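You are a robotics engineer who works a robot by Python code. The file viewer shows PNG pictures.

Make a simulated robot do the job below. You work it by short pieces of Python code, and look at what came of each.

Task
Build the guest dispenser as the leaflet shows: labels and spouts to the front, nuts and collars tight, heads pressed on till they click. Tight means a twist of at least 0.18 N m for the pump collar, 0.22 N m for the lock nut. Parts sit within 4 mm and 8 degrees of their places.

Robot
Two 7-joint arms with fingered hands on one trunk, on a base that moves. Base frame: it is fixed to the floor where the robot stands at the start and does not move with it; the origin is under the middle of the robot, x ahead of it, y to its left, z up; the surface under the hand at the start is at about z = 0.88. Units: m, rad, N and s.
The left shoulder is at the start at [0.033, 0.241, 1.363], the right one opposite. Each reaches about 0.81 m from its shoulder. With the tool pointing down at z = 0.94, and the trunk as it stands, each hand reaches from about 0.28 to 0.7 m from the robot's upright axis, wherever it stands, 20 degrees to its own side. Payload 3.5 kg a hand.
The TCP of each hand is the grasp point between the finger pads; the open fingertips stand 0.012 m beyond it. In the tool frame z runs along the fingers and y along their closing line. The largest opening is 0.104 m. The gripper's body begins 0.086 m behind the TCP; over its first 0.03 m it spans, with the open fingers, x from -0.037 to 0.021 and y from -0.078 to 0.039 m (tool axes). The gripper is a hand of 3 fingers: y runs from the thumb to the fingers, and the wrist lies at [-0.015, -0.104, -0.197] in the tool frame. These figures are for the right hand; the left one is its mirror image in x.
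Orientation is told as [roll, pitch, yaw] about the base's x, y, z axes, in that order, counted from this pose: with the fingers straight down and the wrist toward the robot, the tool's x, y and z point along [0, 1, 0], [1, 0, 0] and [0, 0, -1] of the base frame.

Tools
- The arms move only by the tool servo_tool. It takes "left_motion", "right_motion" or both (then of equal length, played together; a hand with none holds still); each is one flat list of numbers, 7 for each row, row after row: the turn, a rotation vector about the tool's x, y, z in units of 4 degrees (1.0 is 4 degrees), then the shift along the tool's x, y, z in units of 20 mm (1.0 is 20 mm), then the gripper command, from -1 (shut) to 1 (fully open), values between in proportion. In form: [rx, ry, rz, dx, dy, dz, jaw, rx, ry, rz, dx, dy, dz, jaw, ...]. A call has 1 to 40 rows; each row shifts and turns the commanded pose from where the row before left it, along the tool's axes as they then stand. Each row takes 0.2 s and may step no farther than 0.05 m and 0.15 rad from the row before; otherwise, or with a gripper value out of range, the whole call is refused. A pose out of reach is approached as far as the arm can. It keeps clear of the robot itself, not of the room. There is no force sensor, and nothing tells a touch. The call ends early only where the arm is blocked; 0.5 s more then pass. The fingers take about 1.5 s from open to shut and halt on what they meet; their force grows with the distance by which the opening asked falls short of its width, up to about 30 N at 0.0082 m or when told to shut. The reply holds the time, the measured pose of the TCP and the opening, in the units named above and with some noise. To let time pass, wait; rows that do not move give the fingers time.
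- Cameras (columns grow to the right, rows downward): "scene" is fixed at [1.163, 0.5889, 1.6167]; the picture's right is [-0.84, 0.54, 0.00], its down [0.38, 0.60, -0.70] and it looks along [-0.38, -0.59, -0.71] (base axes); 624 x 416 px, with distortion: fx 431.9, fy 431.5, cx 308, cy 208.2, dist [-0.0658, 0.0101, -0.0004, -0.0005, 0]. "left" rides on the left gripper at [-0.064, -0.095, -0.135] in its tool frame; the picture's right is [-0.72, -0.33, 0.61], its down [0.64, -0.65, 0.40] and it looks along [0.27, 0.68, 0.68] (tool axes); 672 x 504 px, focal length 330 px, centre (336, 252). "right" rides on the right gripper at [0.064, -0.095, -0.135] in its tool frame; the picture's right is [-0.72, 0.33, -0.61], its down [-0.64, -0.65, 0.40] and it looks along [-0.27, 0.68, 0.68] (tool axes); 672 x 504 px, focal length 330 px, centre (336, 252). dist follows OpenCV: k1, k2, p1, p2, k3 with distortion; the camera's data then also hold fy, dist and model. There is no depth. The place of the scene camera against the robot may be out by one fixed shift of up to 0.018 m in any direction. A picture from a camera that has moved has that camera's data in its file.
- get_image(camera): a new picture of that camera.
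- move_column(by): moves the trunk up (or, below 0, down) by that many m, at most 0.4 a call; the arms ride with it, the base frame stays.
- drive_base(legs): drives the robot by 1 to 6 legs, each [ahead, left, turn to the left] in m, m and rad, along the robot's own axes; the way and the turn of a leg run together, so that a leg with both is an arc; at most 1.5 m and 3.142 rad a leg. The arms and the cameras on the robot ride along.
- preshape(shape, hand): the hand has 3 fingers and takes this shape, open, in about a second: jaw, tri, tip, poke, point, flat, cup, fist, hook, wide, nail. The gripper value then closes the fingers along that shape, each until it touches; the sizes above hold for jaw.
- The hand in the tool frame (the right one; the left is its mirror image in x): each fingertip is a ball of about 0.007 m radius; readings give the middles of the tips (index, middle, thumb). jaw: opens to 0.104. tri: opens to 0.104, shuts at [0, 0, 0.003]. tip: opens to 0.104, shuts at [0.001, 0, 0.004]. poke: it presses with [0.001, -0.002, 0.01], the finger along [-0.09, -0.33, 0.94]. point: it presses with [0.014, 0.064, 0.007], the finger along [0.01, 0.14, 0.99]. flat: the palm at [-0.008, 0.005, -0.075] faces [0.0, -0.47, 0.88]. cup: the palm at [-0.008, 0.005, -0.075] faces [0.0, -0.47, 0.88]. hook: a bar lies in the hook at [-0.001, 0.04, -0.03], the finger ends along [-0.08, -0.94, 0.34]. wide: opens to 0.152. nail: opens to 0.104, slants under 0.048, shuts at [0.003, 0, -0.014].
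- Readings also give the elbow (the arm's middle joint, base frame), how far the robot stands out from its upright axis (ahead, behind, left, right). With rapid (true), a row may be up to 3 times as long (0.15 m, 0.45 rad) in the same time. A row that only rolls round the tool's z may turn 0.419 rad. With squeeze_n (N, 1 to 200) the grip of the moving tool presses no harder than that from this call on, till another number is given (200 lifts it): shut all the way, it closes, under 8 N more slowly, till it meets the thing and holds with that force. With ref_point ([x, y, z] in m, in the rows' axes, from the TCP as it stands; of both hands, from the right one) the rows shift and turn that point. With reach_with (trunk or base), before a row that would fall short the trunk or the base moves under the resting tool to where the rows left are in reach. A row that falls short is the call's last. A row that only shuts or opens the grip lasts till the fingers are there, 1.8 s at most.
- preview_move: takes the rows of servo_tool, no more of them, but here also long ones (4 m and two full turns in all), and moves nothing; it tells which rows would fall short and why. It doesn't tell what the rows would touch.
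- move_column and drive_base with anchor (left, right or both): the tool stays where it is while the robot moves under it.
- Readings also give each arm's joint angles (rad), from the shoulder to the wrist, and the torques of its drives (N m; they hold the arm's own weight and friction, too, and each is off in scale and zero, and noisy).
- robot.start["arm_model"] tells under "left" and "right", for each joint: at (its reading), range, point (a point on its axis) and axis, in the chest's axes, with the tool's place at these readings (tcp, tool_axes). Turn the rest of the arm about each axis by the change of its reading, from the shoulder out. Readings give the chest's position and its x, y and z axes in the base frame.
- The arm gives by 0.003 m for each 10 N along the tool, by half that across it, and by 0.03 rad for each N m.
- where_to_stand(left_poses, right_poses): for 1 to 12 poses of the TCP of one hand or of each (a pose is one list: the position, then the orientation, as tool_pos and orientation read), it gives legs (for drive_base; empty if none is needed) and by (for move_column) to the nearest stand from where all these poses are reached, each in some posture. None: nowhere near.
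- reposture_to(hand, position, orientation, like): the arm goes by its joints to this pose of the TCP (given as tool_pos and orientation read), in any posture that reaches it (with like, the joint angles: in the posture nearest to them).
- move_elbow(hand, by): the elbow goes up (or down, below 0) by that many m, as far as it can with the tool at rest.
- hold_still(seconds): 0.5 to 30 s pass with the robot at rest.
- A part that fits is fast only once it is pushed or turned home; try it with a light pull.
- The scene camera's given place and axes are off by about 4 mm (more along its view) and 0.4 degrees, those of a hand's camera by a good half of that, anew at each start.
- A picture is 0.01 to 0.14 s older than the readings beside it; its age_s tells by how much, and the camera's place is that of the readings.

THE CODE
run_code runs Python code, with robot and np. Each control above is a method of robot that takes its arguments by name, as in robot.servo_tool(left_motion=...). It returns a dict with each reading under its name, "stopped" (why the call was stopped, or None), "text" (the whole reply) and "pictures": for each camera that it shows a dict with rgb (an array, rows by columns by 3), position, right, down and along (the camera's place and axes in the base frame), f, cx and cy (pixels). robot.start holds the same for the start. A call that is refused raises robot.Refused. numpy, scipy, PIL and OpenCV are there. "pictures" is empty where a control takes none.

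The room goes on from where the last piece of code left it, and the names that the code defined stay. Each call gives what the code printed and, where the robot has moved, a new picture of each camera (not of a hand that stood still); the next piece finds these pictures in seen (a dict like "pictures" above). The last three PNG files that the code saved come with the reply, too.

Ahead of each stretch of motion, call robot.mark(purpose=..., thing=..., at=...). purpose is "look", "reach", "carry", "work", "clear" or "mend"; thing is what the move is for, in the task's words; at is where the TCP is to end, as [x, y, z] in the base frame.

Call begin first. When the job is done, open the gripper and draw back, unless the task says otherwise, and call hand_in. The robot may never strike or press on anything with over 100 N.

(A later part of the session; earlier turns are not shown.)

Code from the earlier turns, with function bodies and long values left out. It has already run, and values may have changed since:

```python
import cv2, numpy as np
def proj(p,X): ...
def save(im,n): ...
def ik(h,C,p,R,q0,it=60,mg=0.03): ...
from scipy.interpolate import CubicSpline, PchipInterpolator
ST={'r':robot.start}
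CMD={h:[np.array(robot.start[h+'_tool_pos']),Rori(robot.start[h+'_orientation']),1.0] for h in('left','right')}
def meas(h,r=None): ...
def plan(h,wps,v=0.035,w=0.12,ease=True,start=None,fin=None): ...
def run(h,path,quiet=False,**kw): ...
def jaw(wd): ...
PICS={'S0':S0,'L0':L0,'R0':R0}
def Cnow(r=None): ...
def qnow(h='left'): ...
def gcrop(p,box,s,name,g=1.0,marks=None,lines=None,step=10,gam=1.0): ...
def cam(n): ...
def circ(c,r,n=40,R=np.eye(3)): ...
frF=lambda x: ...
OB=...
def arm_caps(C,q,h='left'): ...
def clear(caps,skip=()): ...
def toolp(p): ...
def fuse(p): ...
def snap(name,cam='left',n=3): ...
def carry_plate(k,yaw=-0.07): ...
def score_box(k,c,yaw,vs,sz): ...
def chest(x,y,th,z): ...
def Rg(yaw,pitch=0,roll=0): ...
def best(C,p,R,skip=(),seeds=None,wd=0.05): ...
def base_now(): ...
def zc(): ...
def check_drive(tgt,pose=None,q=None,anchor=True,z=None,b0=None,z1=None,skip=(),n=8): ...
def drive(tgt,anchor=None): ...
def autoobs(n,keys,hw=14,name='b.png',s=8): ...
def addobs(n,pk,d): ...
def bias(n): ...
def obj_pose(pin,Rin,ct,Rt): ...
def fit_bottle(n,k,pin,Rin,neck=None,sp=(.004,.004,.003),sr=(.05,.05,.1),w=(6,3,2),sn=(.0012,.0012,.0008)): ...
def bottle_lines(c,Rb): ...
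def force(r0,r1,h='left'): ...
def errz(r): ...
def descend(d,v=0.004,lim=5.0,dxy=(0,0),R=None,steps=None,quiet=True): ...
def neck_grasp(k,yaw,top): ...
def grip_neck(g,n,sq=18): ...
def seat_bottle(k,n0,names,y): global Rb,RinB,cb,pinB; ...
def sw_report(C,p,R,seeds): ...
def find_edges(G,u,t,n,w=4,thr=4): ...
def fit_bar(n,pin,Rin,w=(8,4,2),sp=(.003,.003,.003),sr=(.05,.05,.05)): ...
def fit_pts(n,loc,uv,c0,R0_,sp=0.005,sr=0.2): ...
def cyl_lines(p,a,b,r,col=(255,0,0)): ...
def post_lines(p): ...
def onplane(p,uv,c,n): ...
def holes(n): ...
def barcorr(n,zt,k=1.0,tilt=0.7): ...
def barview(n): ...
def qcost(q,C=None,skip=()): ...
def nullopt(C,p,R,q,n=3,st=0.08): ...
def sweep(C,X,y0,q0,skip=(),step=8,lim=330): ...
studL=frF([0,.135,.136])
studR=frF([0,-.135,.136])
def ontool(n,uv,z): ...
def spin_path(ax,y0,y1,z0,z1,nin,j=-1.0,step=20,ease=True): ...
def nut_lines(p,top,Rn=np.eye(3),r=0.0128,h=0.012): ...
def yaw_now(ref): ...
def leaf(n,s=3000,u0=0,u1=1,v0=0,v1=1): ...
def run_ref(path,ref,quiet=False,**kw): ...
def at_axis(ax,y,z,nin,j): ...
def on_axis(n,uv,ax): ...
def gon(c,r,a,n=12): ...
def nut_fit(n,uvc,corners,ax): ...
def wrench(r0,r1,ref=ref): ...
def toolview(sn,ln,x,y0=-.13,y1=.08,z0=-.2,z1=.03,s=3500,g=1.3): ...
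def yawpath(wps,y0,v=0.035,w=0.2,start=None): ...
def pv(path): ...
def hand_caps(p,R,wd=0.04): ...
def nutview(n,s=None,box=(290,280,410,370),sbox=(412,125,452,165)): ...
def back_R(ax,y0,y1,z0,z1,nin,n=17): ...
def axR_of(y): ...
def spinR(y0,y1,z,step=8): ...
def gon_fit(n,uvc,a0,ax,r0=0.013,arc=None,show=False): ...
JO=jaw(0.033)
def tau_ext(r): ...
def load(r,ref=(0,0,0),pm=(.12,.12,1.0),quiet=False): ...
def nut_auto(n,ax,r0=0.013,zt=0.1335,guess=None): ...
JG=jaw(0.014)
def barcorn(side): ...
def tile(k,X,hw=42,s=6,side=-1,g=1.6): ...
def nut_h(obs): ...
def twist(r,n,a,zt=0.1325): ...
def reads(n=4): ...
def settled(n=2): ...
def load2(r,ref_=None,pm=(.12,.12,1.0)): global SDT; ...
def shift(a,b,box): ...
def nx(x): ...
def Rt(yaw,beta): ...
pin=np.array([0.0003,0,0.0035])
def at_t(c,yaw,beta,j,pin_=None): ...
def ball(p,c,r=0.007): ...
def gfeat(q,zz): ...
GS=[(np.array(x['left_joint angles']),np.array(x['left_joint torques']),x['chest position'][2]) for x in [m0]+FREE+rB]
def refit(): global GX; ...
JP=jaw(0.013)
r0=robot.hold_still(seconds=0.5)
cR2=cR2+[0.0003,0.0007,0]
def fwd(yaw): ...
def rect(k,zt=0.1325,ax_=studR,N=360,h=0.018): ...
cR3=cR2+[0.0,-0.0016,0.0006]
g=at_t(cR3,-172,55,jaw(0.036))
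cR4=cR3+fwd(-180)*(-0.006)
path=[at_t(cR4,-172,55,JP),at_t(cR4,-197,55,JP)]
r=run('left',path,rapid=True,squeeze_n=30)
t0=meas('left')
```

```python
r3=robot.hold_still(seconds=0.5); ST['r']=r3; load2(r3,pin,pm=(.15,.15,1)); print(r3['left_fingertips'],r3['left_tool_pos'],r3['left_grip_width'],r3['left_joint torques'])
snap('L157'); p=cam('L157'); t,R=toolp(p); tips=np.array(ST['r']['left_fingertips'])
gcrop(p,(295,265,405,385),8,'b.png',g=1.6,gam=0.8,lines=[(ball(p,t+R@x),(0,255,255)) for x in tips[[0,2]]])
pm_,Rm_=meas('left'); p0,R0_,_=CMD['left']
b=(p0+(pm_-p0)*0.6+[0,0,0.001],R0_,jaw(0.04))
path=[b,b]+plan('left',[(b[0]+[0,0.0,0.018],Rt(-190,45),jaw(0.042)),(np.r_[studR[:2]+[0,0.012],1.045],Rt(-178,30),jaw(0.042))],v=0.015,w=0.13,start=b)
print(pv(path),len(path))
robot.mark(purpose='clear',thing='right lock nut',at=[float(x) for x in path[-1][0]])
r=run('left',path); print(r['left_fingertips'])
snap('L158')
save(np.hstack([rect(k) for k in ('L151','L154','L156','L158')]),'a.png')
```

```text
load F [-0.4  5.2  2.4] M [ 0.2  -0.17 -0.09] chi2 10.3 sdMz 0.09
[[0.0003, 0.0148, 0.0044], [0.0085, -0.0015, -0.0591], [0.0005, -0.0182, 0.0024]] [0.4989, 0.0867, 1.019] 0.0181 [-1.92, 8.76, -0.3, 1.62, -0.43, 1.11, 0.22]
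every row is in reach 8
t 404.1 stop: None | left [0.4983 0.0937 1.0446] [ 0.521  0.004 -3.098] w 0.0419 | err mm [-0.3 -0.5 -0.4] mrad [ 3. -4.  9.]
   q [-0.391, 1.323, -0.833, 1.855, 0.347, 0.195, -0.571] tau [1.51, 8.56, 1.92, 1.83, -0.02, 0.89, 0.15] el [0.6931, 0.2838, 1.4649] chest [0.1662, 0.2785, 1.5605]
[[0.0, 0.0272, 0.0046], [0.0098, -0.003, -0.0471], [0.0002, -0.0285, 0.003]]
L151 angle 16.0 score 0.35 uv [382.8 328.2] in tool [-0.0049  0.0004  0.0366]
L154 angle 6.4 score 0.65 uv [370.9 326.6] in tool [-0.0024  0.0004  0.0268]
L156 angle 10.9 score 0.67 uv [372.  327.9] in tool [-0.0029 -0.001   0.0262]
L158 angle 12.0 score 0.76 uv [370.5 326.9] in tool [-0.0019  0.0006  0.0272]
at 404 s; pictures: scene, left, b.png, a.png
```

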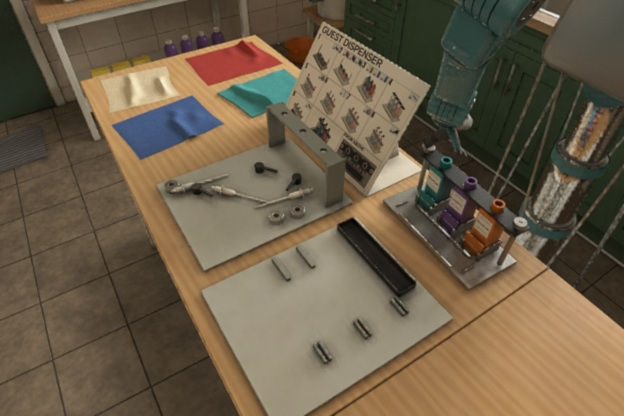

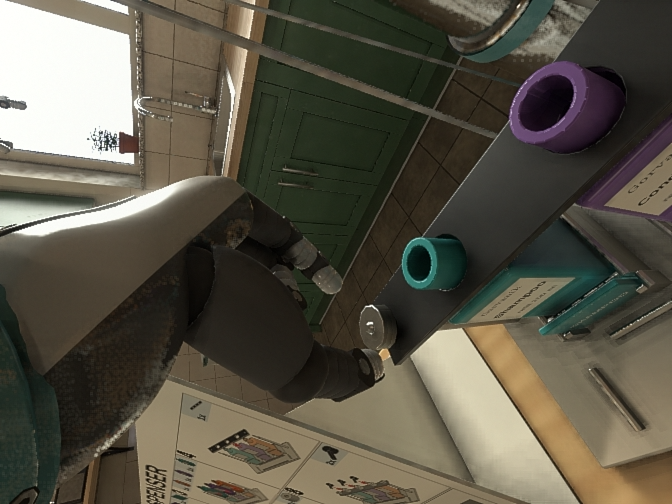

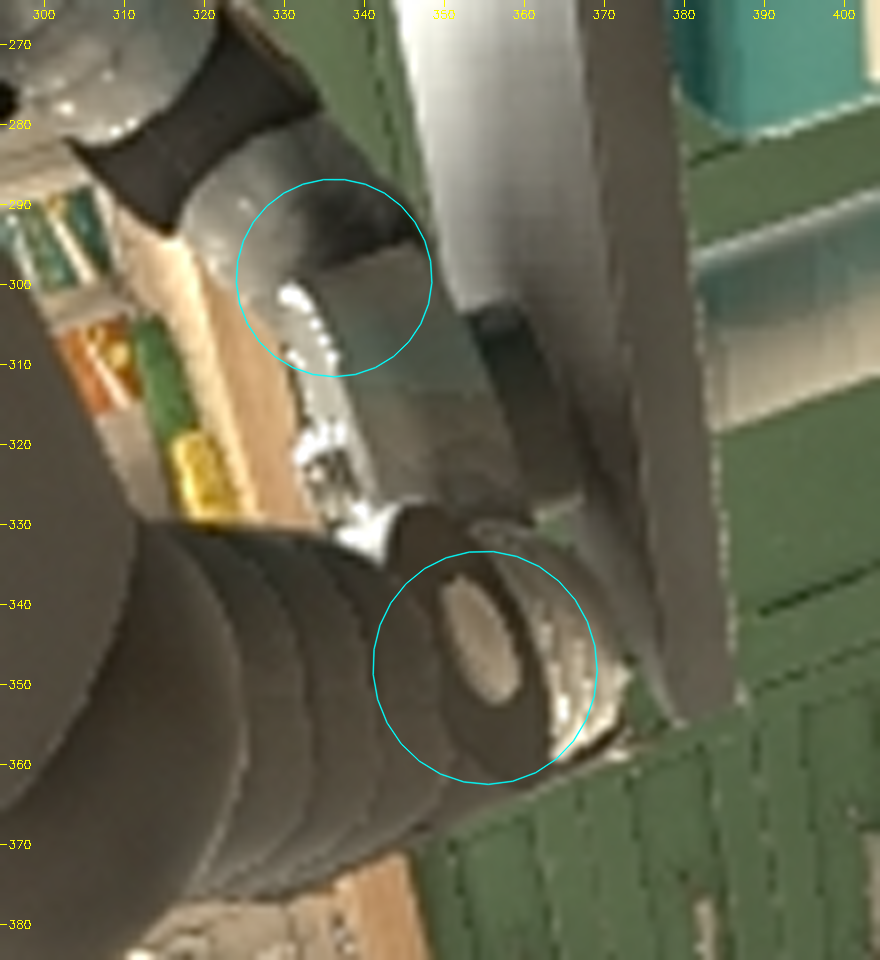

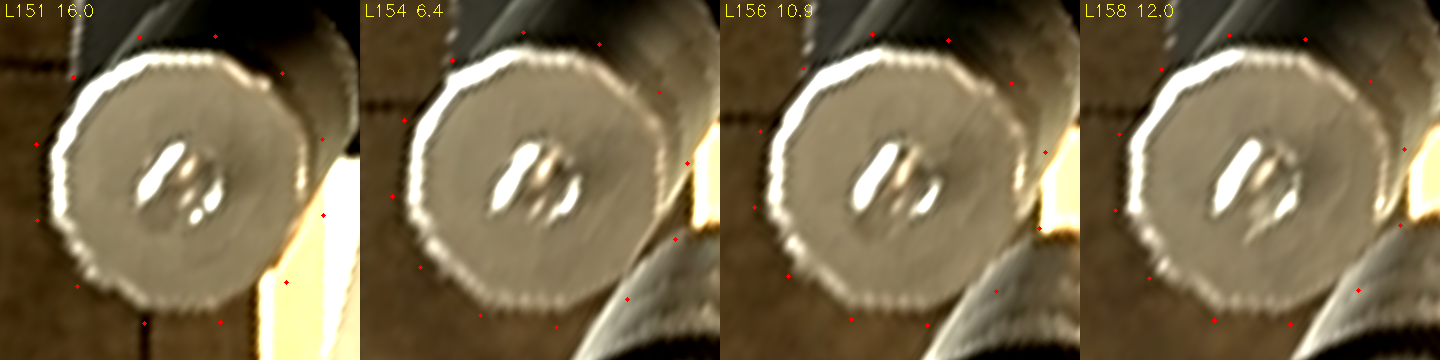

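```python
r=robot.hold_still(seconds=15); ST['r']=r
GS.append((np.array(r['left_joint angles']),np.array(r['left_joint torques']),r['chest position'][2]))
snap('L159',n=10)
save(np.hstack([rect(k) for k in ('L154','L156','L158','L159')]),'a.png')
```

```text
L154 angle 6.4 score 0.65 uv [370.9 326.6] in tool [-0.0024  0.0004  0.0268]
L156 angle 10.9 score 0.67 uv [372.  327.9] in tool [-0.0029 -0.001   0.0262]
L158 angle 12.0 score 0.76 uv [370.5 326.9] in tool [-0.0019  0.0006  0.0272]
L159 angle 9.0 score 0.72 uv [370.8 326.5] in tool [-0.0022  0.0006  0.027 ]
at 419 s; pictures: scene, a.png
```

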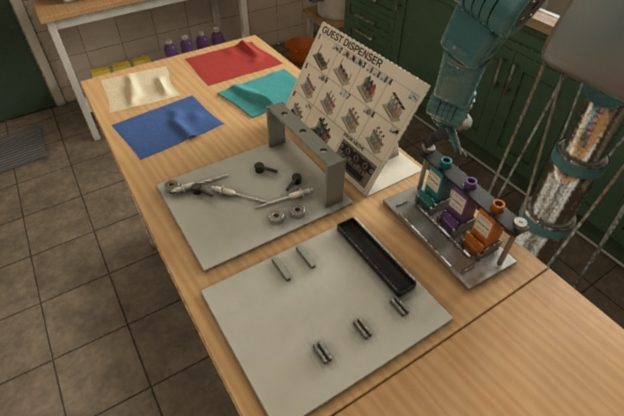

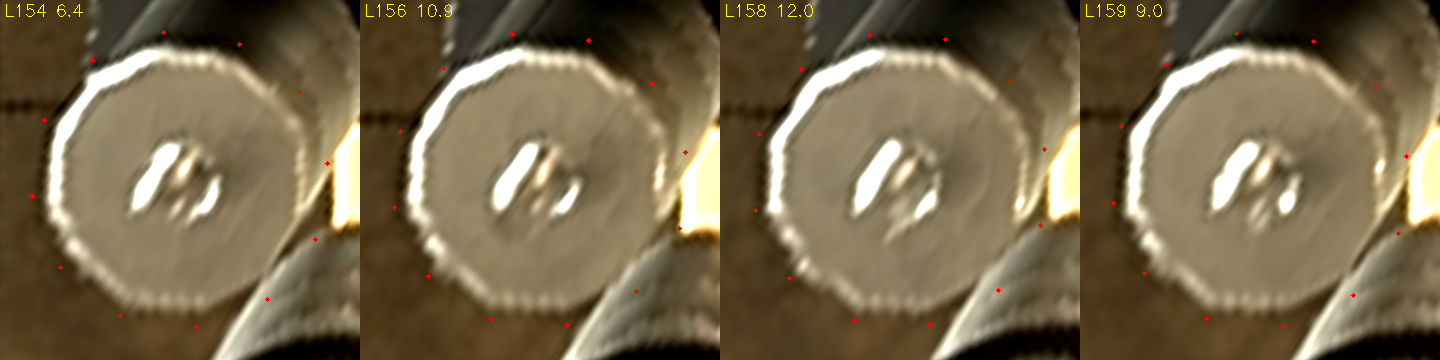

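```python
ks=[]
for i,s in enumerate((0.5,0.5,0.5,1,2,4,8)):
    r=robot.hold_still(seconds=s); ST['r']=r; k='L160'+'abcdefg'[i]; snap(k,n=3); ks.append(k)
ks=['L159']+ks
save(np.vstack([np.hstack([rect(k) for k in ks[:4]]),np.hstack([rect(k) for k in ks[4:]])]),'a.png')
```

```text
L159 angle 9.0 score 0.72 uv [370.8 326.5] in tool [-0.0022  0.0006  0.027 ]
L160a angle 7.9 score 0.69 uv [370.8 326.4] in tool [-0.0023  0.0007  0.027 ]
L160b angle 7.9 score 0.7 uv [370.8 326.4] in tool [-0.0023  0.0007  0.027 ]
L160c angle 8.1 score 0.69 uv [370.8 326.4] in tool [-0.0023  0.0007  0.027 ]
L160d angle 7.7 score 0.69 uv [370.7 326.3] in tool [-0.0023  0.0008  0.027 ]
L160e angle 7.8 score 0.7 uv [370.8 326.4] in tool [-0.0023  0.0007  0.027 ]
L160f angle 7.9 score 0.69 uv [370.8 326.4] in tool [-0.0023  0.0007  0.027 ]
L160g angle 7.6 score 0.69 uv [370.7 326.4] in tool [-0.0023  0.0008  0.027 ]
at 436 s; pictures: scene, a.png
```

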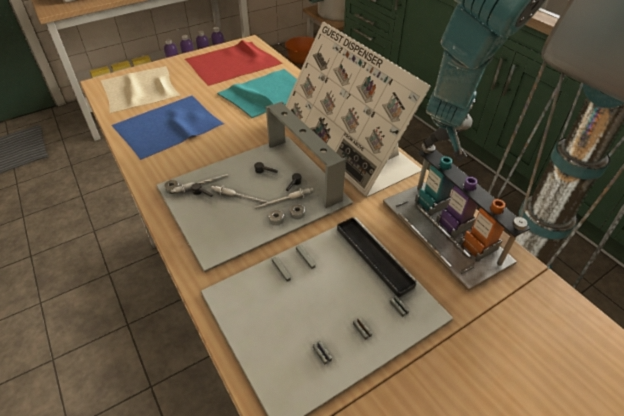

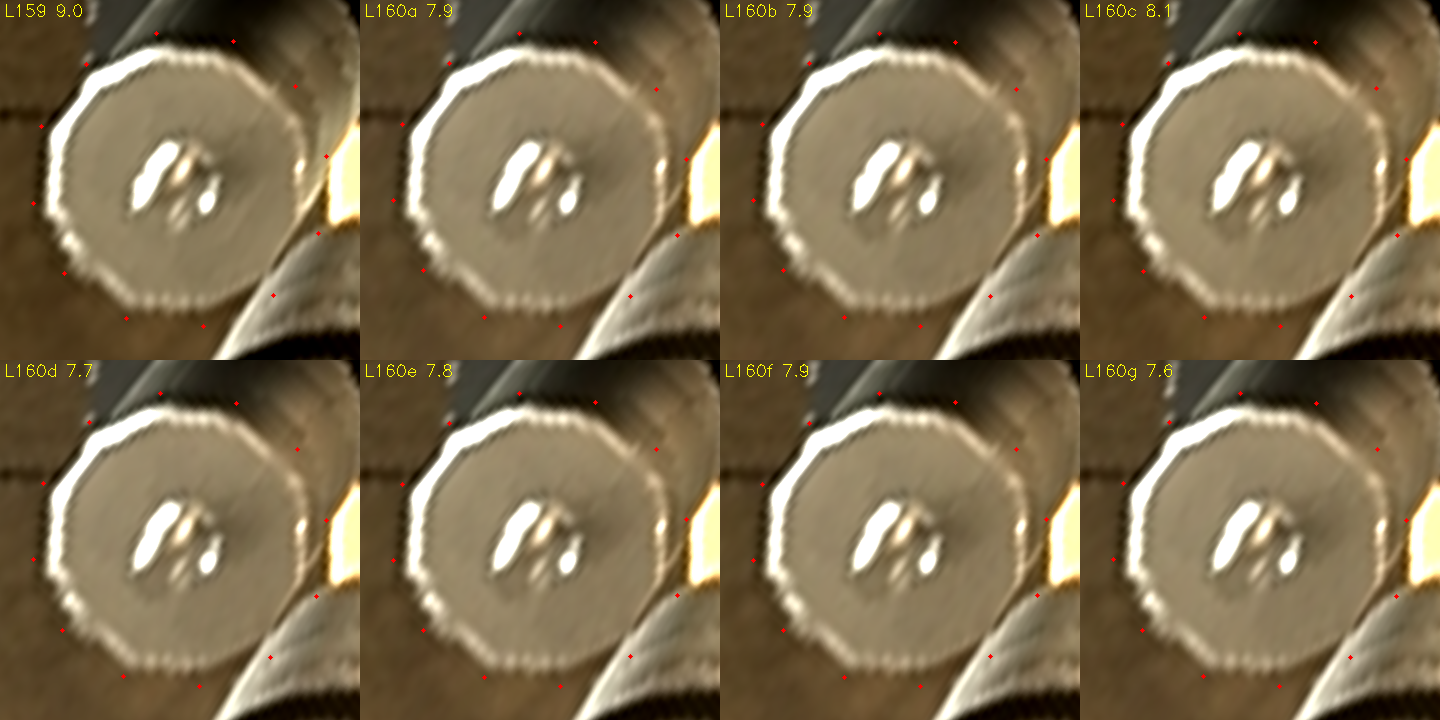

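```python
print({k:(np.round(v[0].min(0),3),np.round(v[0].max(0),3),v[1]) for k,v in OB.items() if k in('bT','bP','bO','postR','postL')})
def ring(c,r,zs,n=12): return np.array([[c[0]+r*np.cos(a),c[1]+r*np.sin(a),z_] for a in np.linspace(0,2*np.pi,n,endpoint=False) for z_ in zs])
NK={'T':frF([-0.001,-0.078,0.1335]),'P':frF([0,0,0.1335]),'O':frF([-0.0006,0.079,0.1335])}
for k,c in NK.items(): OB['n'+k]=(np.vstack([ring(c,0.011,(1.012,1.0212)),c-[0,0,0.001]]),0.001)
OB['bar']=(np.array([frF([x,y,0.118]) for x in np.linspace(-0.0195,0.0195,7) for y in np.linspace(-.146,.146,50)]),0.001)
SKB=('bT','bP','bO','postR','postL')
def tipcaps(p,R,wd=0.025):
    T=lambda *v:p+R@np.array(v); e=max(wd,0.018)/2+.005
    return [c for c in hand_caps(p,R,wd) if c[0] not in('mid','mid2','idx','th')]+[('idx',T(-.008,.025,-.08),T(-.004,e+.022,-.04),.010),('idx2',T(-.004,e+.022,-.04),T(-.001,e+.008,-.01),.008),('th',T(-.003,-.04,-.085),T(0,-e-.012,-.025),.013),('midt',T(.016,.026,-.082),T(.012,.025,-.04),.01)]
def checkt(path,skip=SKB,top=5,q=None,C=None):
    C=C or Cnow(); q=qnow() if q is None else q; worst={}
    for i,(p,R,j) in enumerate(path):
        q1,ok=ik('left',C,p,R,q); dq=abs(q1-q).max(); q=q1
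        if not ok: print('  ik fail row',i+1,np.round(q,2))
        for d,n,k in clear(tipcaps(p,R,max(0.025,(j+1)*.052))+arm_caps(C,q),skip)[:8]:
            if (n,k) not in worst or d<worst[(n,k)][0]: worst[(n,k)]=(d,i+1)
    print('  clearance',sorted([(v,k) for k,v in worst.items()])[:top],'q end',np.round(q,2)); return q
def stroke(c,y0,beta,ds,js,comp=0.004):
    out=[]; y=y0
    for d,j in zip(ds,js):
        y-=d; R=Rt(y,beta); w=R@np.array([0.015,-0.104,-0.197]); w[2]=0
        out.append(at_t(np.array(c)+w/np.linalg.norm(w)*comp*(d/25)**2,y,beta,j))
    return out
cR5=np.r_[studR[:2],1.0180]+[0.0005,0.0022,0]
for beta in(55,60,65):
    g=at_t(cR5,-168,beta,jaw(0.034)); tw=stroke(cR5,-168,beta,(14,25,25,8),(JP,JP,JP,jaw(0.04)))
    print(beta); q=checkt([g]); checkt(tw,q=q)
```

```text
{'postR': (array([0.499, 0.081, 0.89 ]), array([0.499, 0.081, 1.025]), 0.007), 'postL': (array([0.519, 0.351, 0.89 ]), array([0.519, 0.351, 1.025]), 0.007), 'bT': (array([0.503, 0.139, 0.89 ]), array([0.503, 0.139, 1.   ]), 0.03), 'bP': (array([0.508, 0.217, 0.89 ]), array([0.508, 0.217, 1.   ]), 0.03), 'bO': (array([0.514, 0.295, 0.89 ]), array([0.514, 0.295, 1.   ]), 0.03)}
55
  clearance [((0.012, 1), ('th', 'nT')), ((0.013, 1), ('idx2', 'bar')), ((0.014, 1), ('th', 'bar')), ((0.027, 1), ('cam', 'bar')), ((0.034, 1), ('cam', 'nO'))] q end [-0.73  0.85 -0.4   1.6   0.38  0.49 -1.13]
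  clearance [((-0.001, 4), ('idx2', 'nT')), ((0.007, 4), ('idx', 'nT')), ((0.009, 2), ('idx2', 'bar')), ((0.015, 1), ('th', 'bar')), ((0.019, 1), ('th', 'nT'))] q end [ 0.24  1.01 -1.19  1.01 -0.65  1.31 -0.62]
60
  clearance [((0.009, 1), ('th', 'nT')), ((0.012, 1), ('idx2', 'bar')), ((0.012, 1), ('th', 'bar')), ((0.017, 1), ('cam', 'bar')), ((0.027, 1), ('brk', 'bar'))] q end [-0.72  0.79 -0.4   1.53  0.35  0.58 -1.18]
  clearance [((-0.002, 4), ('idx2', 'nT')), ((0.004, 3), ('idx', 'nT')), ((0.008, 2), ('idx2', 'bar')), ((0.013, 1), ('th', 'bar')), ((0.016, 1), ('th', 'nT'))] q end [ 0.22  0.94 -1.14  0.88 -0.63  1.42 -0.73]
65
  clearance [((0.006, 1), ('th', 'nT')), ((0.008, 1), ('cam', 'bar')), ((0.01, 1), ('th', 'bar')), ((0.011, 1), ('idx2', 'bar')), ((0.018, 1), ('brk', 'bar'))] q end [-0.7   0.74 -0.4   1.46  0.32  0.69 -1.23]
  clearance [((-0.004, 4), ('idx2', 'nT')), ((0.0, 4), ('idx', 'nT')), ((0.007, 2), ('idx2', 'bar')), ((0.011, 1), ('th', 'bar')), ((0.014, 1), ('th', 'nT'))] q end [ 0.22  0.86 -1.1   0.71 -0.63  1.55 -0.84]
at 436 s; pictures: none, as the robot has not moved
```

```python
g=at_t(cR5,-164,60,jaw(0.032))
path=plan('left',[(g[0]+[0,0.003,0.014],Rt(-168,54),jaw(0.038)),g],v=0.012,w=0.12)
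tw=stroke(cR5,-164,60,(12,24,22,6),(JP,JP,JP,jaw(0.033)))
q=checkt(path); checkt(tw,q=q); print(pv(path+tw))
robot.mark(purpose='reach',thing='right lock nut',at=[float(x) for x in path[-1][0]])
r=run('left',path,squeeze_n=30); snap('L161')
def cen(k,a):
    t,R=toolp(cam(k)) if isinstance(k,str) else meas('left'); tp=np.array(ST['r']['left_fingertips']); m=t+R@((tp[0]+tp[2])/2); d=np.r_[a[:2],m[2]]-m
    yv=R[:,1].copy(); hv=np.cross([0,0,1.],yv); print('  tips z %.4f; axis ahead of the tips %.1f mm, towards the index %.1f mm'%(m[2],d@hv*1e3,d@yv*1e3)); return d
cen('L161',studR); cen(None,studR)
p=cam('L161'); t,R=toolp(p); tips=np.array(ST['r']['left_fingertips']); X=np.r_[studR[:2],1.022]
gcrop(p,(295,265,405,385),8,'a.png',g=1.6,gam=0.8,lines=[circ(X,0.013),circ(X-[0,0,0.009],0.013)]+[(ball(p,t+R@x),(0,255,255)) for x in tips[[0,2]]])
```

```text
clearance [((0.006, 6), ('th', 'nT')), ((0.009, 6), ('cam', 'bar')), ((0.012, 6), ('idx2', 'bar')), ((0.012, 6), ('th', 'bar')), ((0.017, 6), ('cam', 'nO'))] q end [-0.76  0.73 -0.34  1.56  0.36  0.55 -1.21]
  clearance [((0.0, 3), ('idx2', 'nT')), ((0.004, 3), ('idx', 'nT')), ((0.008, 2), ('idx2', 'bar')), ((0.012, 1), ('th', 'bar')), ((0.012, 1), ('th', 'nT'))] q end [ 0.06  1.   -1.05  1.01 -0.47  1.26 -0.72]
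every row is in reach
t 437.3 stop: None | left [0.4971 0.0873 1.0219] [ 1.05   0.006 -2.858] w 0.0327 | err mm [-1.1 -0.1  2.4] mrad [-1. -7.  4.]
   q [-0.764, 0.723, -0.328, 1.569, 0.358, 0.534, -1.216] tau [-3.53, 4.8, 1.78, 2.74, 0.1, 0.89, 0.09] el [0.5961, 0.406, 1.3718] chest [0.1665, 0.2782, 1.5602]
  tips z 1.0197; axis ahead of the tips 1.8 mm, towards the index 0.8 mm
  tips z 1.0200; axis ahead of the tips 2.6 mm, towards the index -0.0 mm
at 437 s; pictures: scene, left, a.png
```

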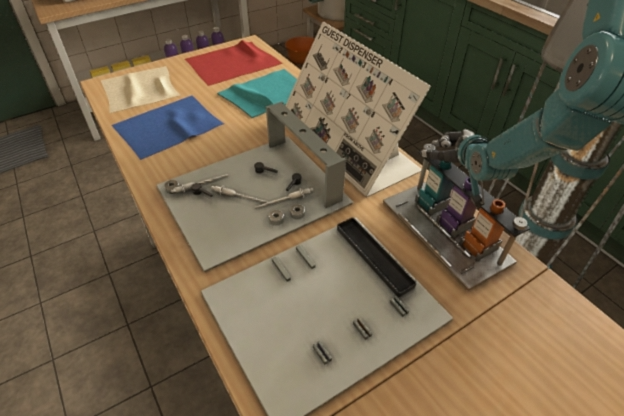

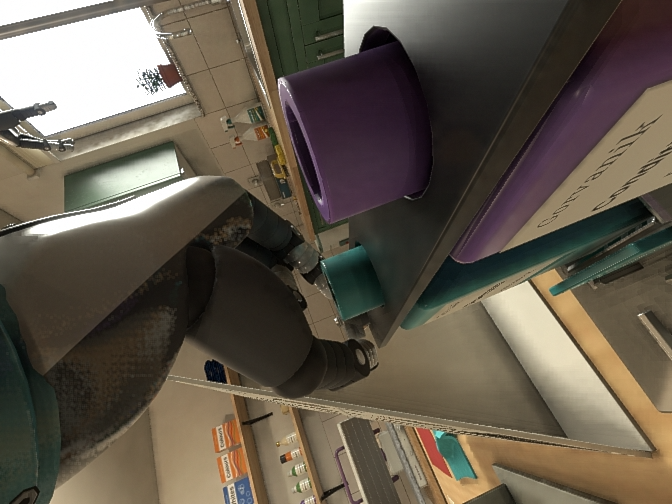

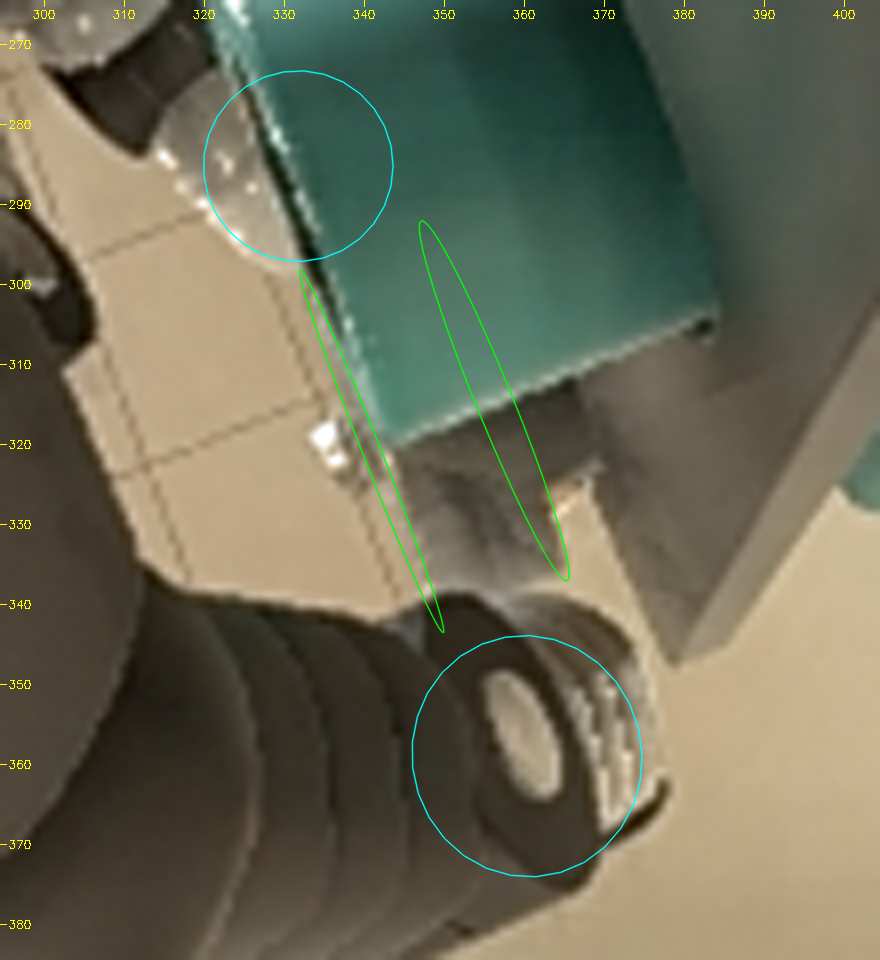

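```python
cR6=cR5+fwd(-164)*0.0012+[0.0004,0,-0.0012]
path=[at_t(cR6,-164,60,jaw(0.026))]+stroke(cR6,-164,60,(1,3,12,24,20,4),(JP,JP,JP,JP,JP,jaw(0.033)))+[at_t(cR6,-228,60,jaw(0.033))]
print(pv(path))
robot.mark(purpose='work',thing='right lock nut',at=[float(x) for x in path[-1][0]])
r=run('left',path,rapid=True,squeeze_n=30); print(r['left_fingertips']); cen(None,studR)
```

```text
every row is in reach
t 439.5 stop: None | left [0.5016 0.0839 1.0195] [ 1.047 -0.001  2.309] w 0.031 | err mm [-0.6 -1.4  1.2] mrad [1. 1. 5.]
   q [0.044, 0.995, -1.012, 1.009, -0.494, 1.267, -0.702] tau [2.65, 8.27, 1.76, 0.13, 0.07, 0.55, 0.11] el [0.6477, 0.2404, 1.3765] chest [0.1663, 0.2783, 1.5602]
[[-0.0005, 0.0204, 0.0039], [0.0094, -0.0037, -0.0493], [-0.0009, -0.02, 0.0024]]
  tips z 1.0173; axis ahead of the tips 1.0 mm, towards the index 0.5 mm
at 439 s; pictures: scene, left
```

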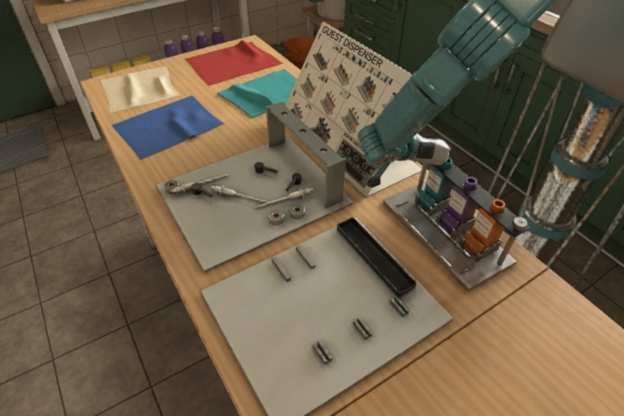

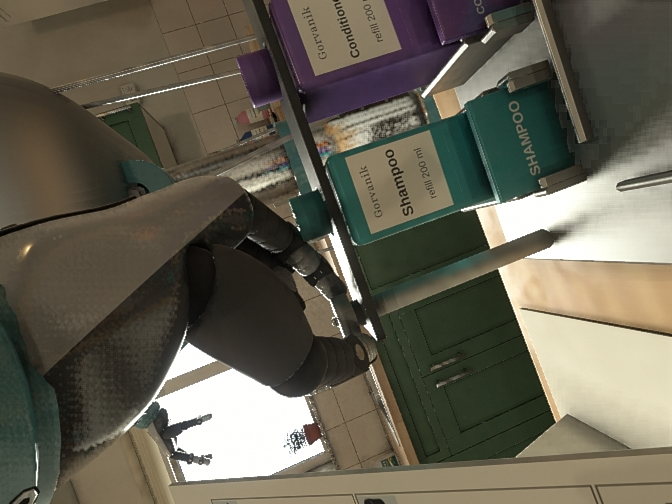

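```python
p0,R0_,_=CMD['left']
path=plan('left',[(p0+[0,0.0,0.016],Rt(-222,52),jaw(0.036)),(np.r_[studR[:2]+[0,0.012],1.045],Rt(-178,30),jaw(0.042))],v=0.015,w=0.14)
print(pv(path),len(path)); checkt(path)
robot.mark(purpose='clear',thing='right lock nut',at=[float(x) for x in path[-1][0]])
r=run('left',path)
ks=[]
for i in range(3):
    k='L162'+'abc'[i]; snap(k); ks.append(k); ST['r']=robot.hold_still(seconds=0.5)
save(np.hstack([rect(k) for k in ['L160g']+ks]),'a.png')
```

```text
every row is in reach 9
  clearance [((0.008, 1), ('idx2', 'nT')), ((0.013, 1), ('idx', 'nT')), ((0.015, 1), ('idx2', 'bar')), ((0.027, 1), ('idx', 'bar')), ((0.027, 1), ('midt', 'nT'))] q end [-0.45  1.31 -0.76  1.85  0.2   0.21 -0.44]
t 441.6 stop: None | left [0.4988 0.0933 1.0458] [ 0.524  0.007 -3.098] w 0.0418 | err mm [ 0.2 -0.9  0.8] mrad [-0. -7.  9.]
   q [-0.473, 1.304, -0.731, 1.854, 0.195, 0.194, -0.438] tau [0.5, 7.31, 2.45, 2.11, 0.16, 0.78, 0.05] el [0.6937, 0.2901, 1.4629] chest [0.1662, 0.2785, 1.5602]
L160g angle 7.6 score 0.69 uv [370.7 326.4] in tool [-0.0023  0.0008  0.027 ]
L162a angle 5.7 score 0.77 uv [369.6 326.4] in tool [-0.0015  0.0014  0.0274]
L162b angle 3.2 score 0.66 uv [369.9 326.2] in tool [-0.0017  0.0013  0.0272]
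L162c angle 3.2 score 0.72 uv [370.  326.2] in tool [-0.002   0.001   0.0267]
at 443 s; pictures: scene, left, a.png
```

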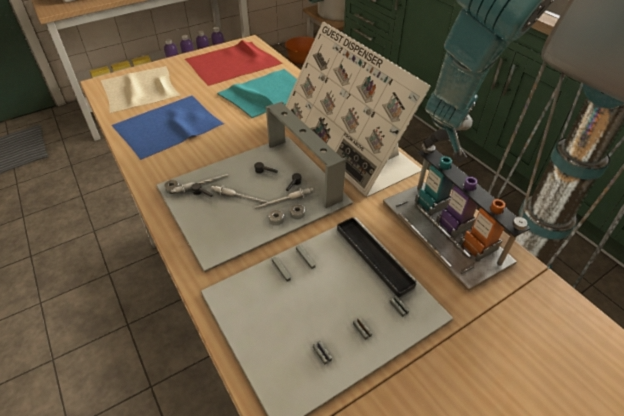

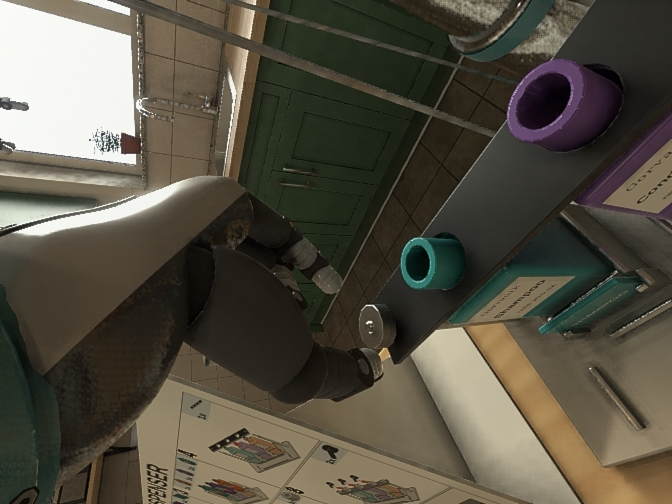

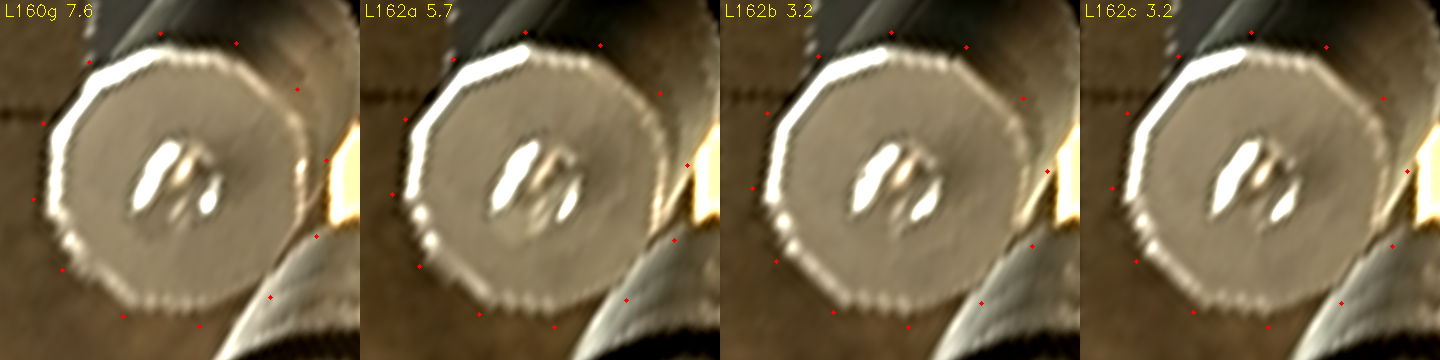

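```python
C=Cnow()
for zt in(1.56,1.50):
  Cz=chest(0.1671,0.2763,-1.554,zt)
  for yaw in range(-60,-331,-30):
    R=Rt(yaw,60); p=np.r_[studL[:2],1.018]-R@pin; b=best(Cz,p,R,skip=SKB,seeds=[qnow(),np.array([-0.76,0.73,-0.34,1.56,0.36,0.55,-1.21]),np.array([0.06,1.,-1.05,1.01,-0.47,1.26,-0.72]),np.array([-0.4,0.24,-0.25,1.9,-0.5,-1.6,1.9])])
    print(zt,yaw,clear(tipcaps(p,R,0.03),SKB)[0],b)
ninT=np.array([0,0,0.003]); zL=1.0215
p0,R0_,j0=CMD['left']
g=at_axis(studL,-12,zL,ninT,JO)
def arc(ws,v=0.035,w=0.2,start=None,ease=True):
    """wps: (pos,yaw,beta,jaw) with unwrapped angles; the first is the start"""
    A=np.array([np.r_[x[0],np.radians(x[1]),np.radians(x[2])] for x in ws]); J=[x[3] for x in ws]
    s=np.r_[0,np.cumsum([max(np.linalg.norm(b[:3]-a[:3])/v,np.linalg.norm(b[3:]-a[3:])/w,0.05) for a,b in zip(A,A[1:])])]
    f=PchipInterpolator(s,A); n=int(np.ceil(s[-1]))+1
    while True:
        d=np.ones(n)
        if ease and n>2: d[0]=0.55; d[-1]=0.45
        ts=np.minimum(np.cumsum(d)/d.sum()*s[-1],s[-1]); V=np.vstack([f(0),f(ts)]); D=np.diff(V,axis=0)
        if np.linalg.norm(D[:,:3],axis=1).max()<max(0.049,v*1.15) and np.linalg.norm(D[:,3:],axis=1).max()<max(.147,w*1.15): break
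        n+=1
    return [(x[:3],Rt(np.degrees(x[3]),np.degrees(x[4])),float(np.interp(t,s,J))) for x,t in zip(V[1:],ts)]
path=arc([(p0,-178,30,j0),(p0+[0.005,0.05,0.012],-160,20,JO),(np.r_[studL[:2]+[0,-0.03],1.056],-35,2,JO),(np.r_[g[0][:2],1.04],-12,0,JO),(g[0],-12,0,JO)],v=0.03,w=0.24)
print(len(path),pv(path)); q=checkt(path)
tw=spin_path(studL,-12,-320,zL,zL-0.0008,ninT,j=JG,step=20); checkt(tw,q=q); print(pv(path+tw) if len(path+tw)<=40 else '')
```

```text
1.56 -60 (-0.001, 'idx2', 'nO') (0.15, array([-0.99, -0.25, -0.01,  1.59,  1.4 ,  1.13, -1.9 ]), (0.117, 'wrist', 'bar'))
1.56 -90 (0.008, 'idx2', 'bar') (0.27, array([-0.76,  0.5 , -1.03,  1.45, -1.33, -1.74,  1.4 ]), (0.116, 'wrist', 'bar'))
1.56 -120 (0.008, 'idx2', 'bar') (0.35, array([-0.8 ,  0.6 , -1.1 ,  1.27, -1.7 , -1.59,  1.45]), (0.117, 'wrist', 'bar'))
1.56 -150 (0.011, 'idx2', 'bar') (0.35, array([-0.8 ,  0.72, -1.12,  1.09, -2.09, -1.49,  1.53]), (0.124, 'wrist', 'bar'))
1.56 -180 (0.01, 'idx2', 'bar') (0.34, array([-0.74,  0.84, -1.12,  0.95, -2.53, -1.41,  1.61]), (0.119, 'wrist', 'bar'))
1.56 -210 (0.012, 'idx2', 'bar') (0.46, array([-0.69,  0.95, -0.93,  0.93,  0.02,  1.32, -1.39]), (0.115, 'wrist', 'bar'))
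1.56 -240 (0.017, 'idx2', 'bar') (0.71, array([-0.44,  1.08, -1.09,  1.03, -0.41,  1.25, -1.29]), (0.117, 'wrist', 'bar'))
1.56 -270 (0.012, 'th', 'bar') (0.78, array([-0.15,  1.14, -1.26,  1.2 , -0.92,  1.22, -1.09]), (0.105, 'wrist', 'nO'))
1.56 -300 (-0.001, 'th', 'nO') (0.56, array([ 0.06,  1.09, -1.34,  1.39, -1.44,  1.36, -0.86]), (0.07, 'wrist', 'nP'))
1.56 -330 (0.0, 'th', 'nO') (0.34, array([ 0.24,  0.97, -1.55,  1.55, -1.83,  1.55, -0.72]), (0.042, 'wrist', 'nP'))
1.5 -60 (-0.001, 'idx2', 'nO') (0.04, array([-0.84,  0.47, -0.82,  1.87, -1.09, -1.97,  1.27]), (0.117, 'wrist', 'bar'))
1.5 -90 (0.008, 'idx2', 'bar') (0.16, array([-0.86,  0.62, -1.05,  1.72, -1.38, -1.85,  1.29]), (0.115, 'wrist', 'bar'))
1.5 -120 (0.008, 'idx2', 'bar') (0.22, array([-0.93,  0.74, -1.11,  1.55, -1.72, -1.66,  1.32]), (0.117, 'wrist', 'bar'))
1.5 -150 (0.011, 'idx2', 'bar') (0.2, array([-0.95,  0.88, -1.1 ,  1.39, -2.08, -1.51,  1.39]), (0.124, 'wrist', 'bar'))
1.5 -180 (0.01, 'idx2', 'bar') (0.23, array([-0.92,  1.03, -1.06,  1.29, -2.47, -1.37,  1.47]), (0.119, 'wrist', 'bar'))
1.5 -210 (0.012, 'idx2', 'bar') (0.29, array([-0.87,  1.17, -0.96,  1.28,  0.19,  1.23, -1.53]), (0.115, 'wrist', 'bar'))
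1.5 -240 (0.017, 'idx2', 'bar') (0.57, array([-0.58,  1.31, -1.09,  1.36, -0.28,  1.12, -1.35]), (0.117, 'wrist', 'bar'))
1.5 -270 (0.012, 'th', 'bar') (0.84, array([-0.23,  1.36, -1.23,  1.51, -0.88,  1.13, -1.04]), (0.105, 'wrist', 'nO'))
1.5 -300 (-0.001, 'th', 'nO') (0.56, array([-0.06,  1.28, -1.22,  1.69, -1.45,  1.36, -0.75]), (0.07, 'wrist', 'nP'))
1.5 -330 (0.0, 'th', 'nO') (0.34, array([ 0.28,  1.13, -1.58,  1.84, -1.81,  1.59, -0.6 ]), (0.043, 'wrist', 'nP'))
16 every row is in reach
  ik fail row 3 [-1.12  1.12 -0.1   2.03  0.5  -0.   -0.54]
  clearance [((0.018, 16), ('idx2', 'bar')), ((0.028, 16), ('th', 'bar')), ((0.036, 8), ('idx2', 'nP')), ((0.038, 12), ('idx2', 'nO')), ((0.039, 2), ('idx2', 'nT'))] q end [-1.07  0.73 -0.63  1.99 -0.73 -1.38  2.66]
  ik fail row 11 [ 0.72  1.27 -2.54  1.87 -2.83 -0.05  2.41]
  clearance [((0.013, 5), ('idx2', 'nO')), ((0.015, 14), ('th', 'nO')), ((0.016, 1), ('idx2', 'bar')), ((0.025, 12), ('th', 'bar')), ((0.03, 4), ('idx', 'nO'))] q end [ 0.66  0.79 -2.54  2.08 -2.62  1.32  1.12]
every row is in reach
at 443 s; pictures: scene
```

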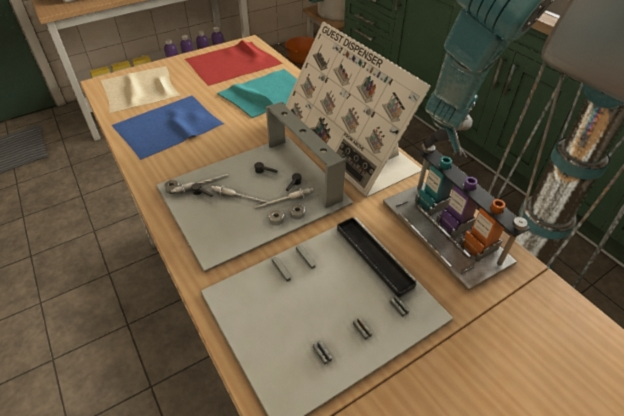

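```python
robot.mark(purpose='reach',thing='left lock nut',at=[float(x) for x in path[-1][0]])
r=run('left',path,rapid=True); ref=ninT.copy()
twist(r,'L163',studL,zt=0.134); cen('L163',studL)
gcrop(cam('L163'),(295,280,385,360),10,'a.png',g=1.4,gam=0.8)
```

```text
t 448.5 stop: None | left [0.516  0.3508 1.0234] [-0.001 -0.002 -0.202] w 0.0321 | err mm [-2.3 -0.6  1.9] mrad [-1. -2.  7.]
   q [-0.796, 0.899, -1.012, 2.002, 2.543, 1.569, -0.265] tau [-4.94, 3.6, -1.56, 2.26, -0.17, 0.59, 0.05] el [0.6282, 0.403, 1.4062] chest [0.1671, 0.2772, 1.5599]
  load F [-0.1  0.3 -1. ] M [-0.02 -0.01 -0.03] chi2 1.9 sdMz 0.07
[[-0.0001, 0.0235, 0.0035], [0.0087, -0.004, -0.0471], [-0.0003, -0.0243, 0.002]] lag mrad 7.4
L163 angle 3.6 score 0.64 uv [339.2 315.3] in tool [0.0006 0.0019 0.0004]
  tips z 1.0204; axis ahead of the tips 0.7 mm, towards the index 2.7 mm
at 449 s; pictures: scene, left, a.png
```

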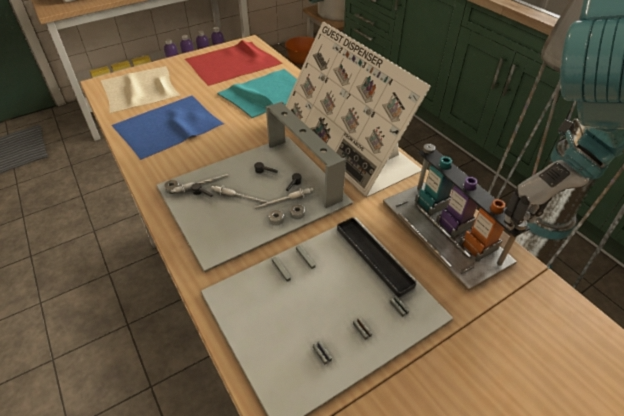

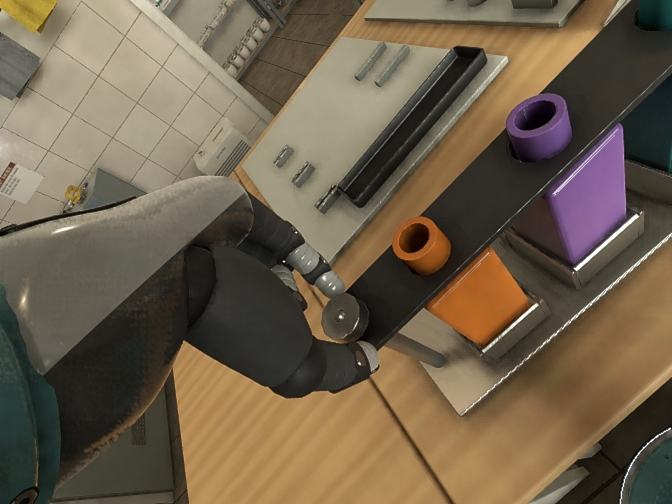

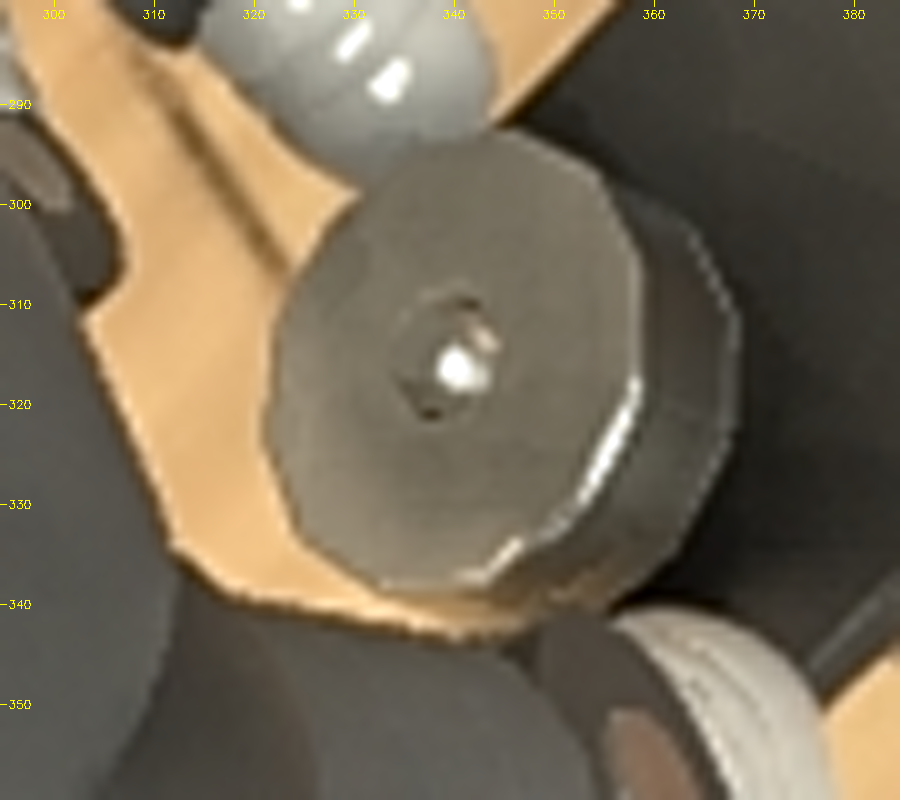

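```python
axL=studL+[0.001,0.0004,0]; zL=1.0212; JR=jaw(0.016)
path=[at_axis(axL,-12,zL,ninT,JO),at_axis(axL,-12,zL,ninT,JR)]+spin_path(axL,-12,-32,zL,zL,ninT,j=JR,step=7,ease=False)
print(pv(path+spin_path(axL,-32,-320,zL,zL-0.0006,ninT,j=JR,step=15)))
robot.mark(purpose='work',thing='left lock nut',at=[float(x) for x in path[-1][0]])
r=run('left',path,squeeze_n=12)
twist(r,'L164',studL,zt=0.134); cen('L164',studL)
save(np.hstack([rect(k,zt=0.134,ax_=studL) for k in ('L163','L164')]),'a.png')
```

```text
every row is in reach
t 450.6 stop: None | left [0.5182 0.3513 1.0216] [ 0.003 -0.006 -0.554] w 0.0193 | err mm [-1.1 -0.5  0.4] mrad [-1. -7.  5.]
   q [-0.782, 0.955, -1.124, 1.939, 2.327, 1.491, -0.391] tau [-5.94, 4.19, -1.79, 2.7, -0.23, 0.45, 0.1] el [0.6368, 0.3952, 1.4113] chest [0.1673, 0.2773, 1.5598]
  load F [-0.9  0.4  0.3] M [0.02 0.03 0.02] chi2 1.4 sdMz 0.07
[[0.0004, 0.0163, 0.0043], [0.0085, -0.0029, -0.0582], [-0.0006, -0.0182, 0.0017]] lag mrad 4.5
L164 angle 14.1 score 0.9 uv [341.3 318.2] in tool [-0.0002 -0.0009 -0.0002]
  tips z 1.0194; axis ahead of the tips 0.3 mm, towards the index 1.6 mm
L163 angle 3.6 score 0.64 uv [339.2 315.3] in tool [0.0006 0.0019 0.0004]
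L164 angle 14.1 score 0.9 uv [341.3 318.2] in tool [-0.0002 -0.0009 -0.0002]
at 451 s; pictures: scene, left, a.png
```

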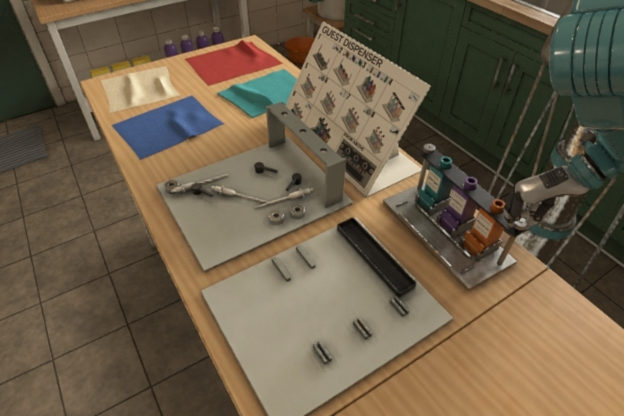

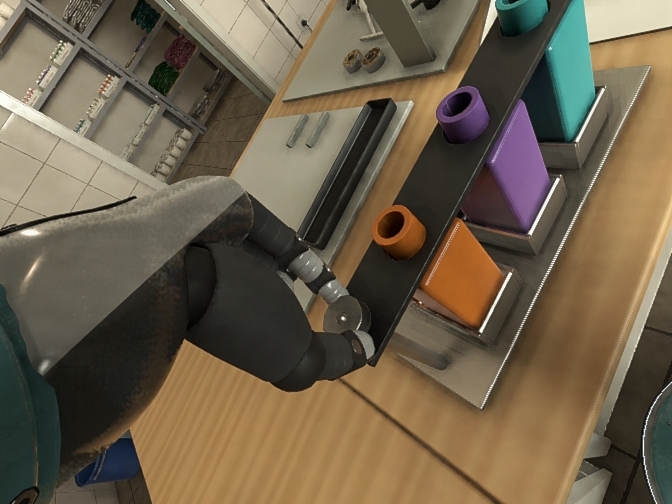

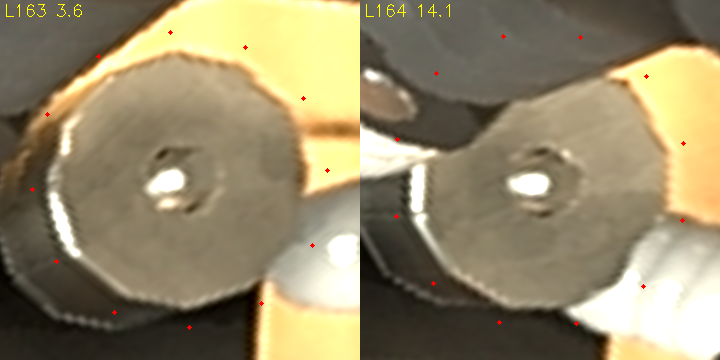

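```python
path=spin_path(axL,-32,-175,zL,zL-0.0003,ninT,j=JR,step=15)
print(pv(path))
robot.mark(purpose='work',thing='left lock nut',at=[float(x) for x in path[-1][0]])
r=run('left',path,rapid=True)
twist(r,'L165',studL,zt=0.1336); cen('L165',studL)
```

```text
every row is in reach
t 453.5 stop: None | left [0.5178 0.3518 1.0214] [ 0.004  0.003 -3.055] w 0.019 | err mm [-1.5 -0.   0.5] mrad [-4. -3. -1.]
   q [-0.281, 1.395, -1.515, 1.773, 0.675, 0.358, -0.735] tau [-2.53, 10.3, -0.93, 0.57, 0.06, 0.05, -0.01] el [0.6963, 0.2855, 1.4823] chest [0.166, 0.278, 1.5606]
  load F [ 2.3  0.  -0.8] M [-0.   -0.06 -0.03] chi2 4.7 sdMz 0.08
[[0.0004, 0.0163, 0.0043], [0.0085, -0.0029, -0.0582], [-0.0007, -0.0169, 0.003]] lag mrad -0.7
L165 angle 18.7 score 0.85 uv [341.  315.8] in tool [-0.0007  0.0003 -0.0004]
  tips z 1.0182; axis ahead of the tips 0.4 mm, towards the index -0.1 mm
at 453 s; pictures: scene, left
```

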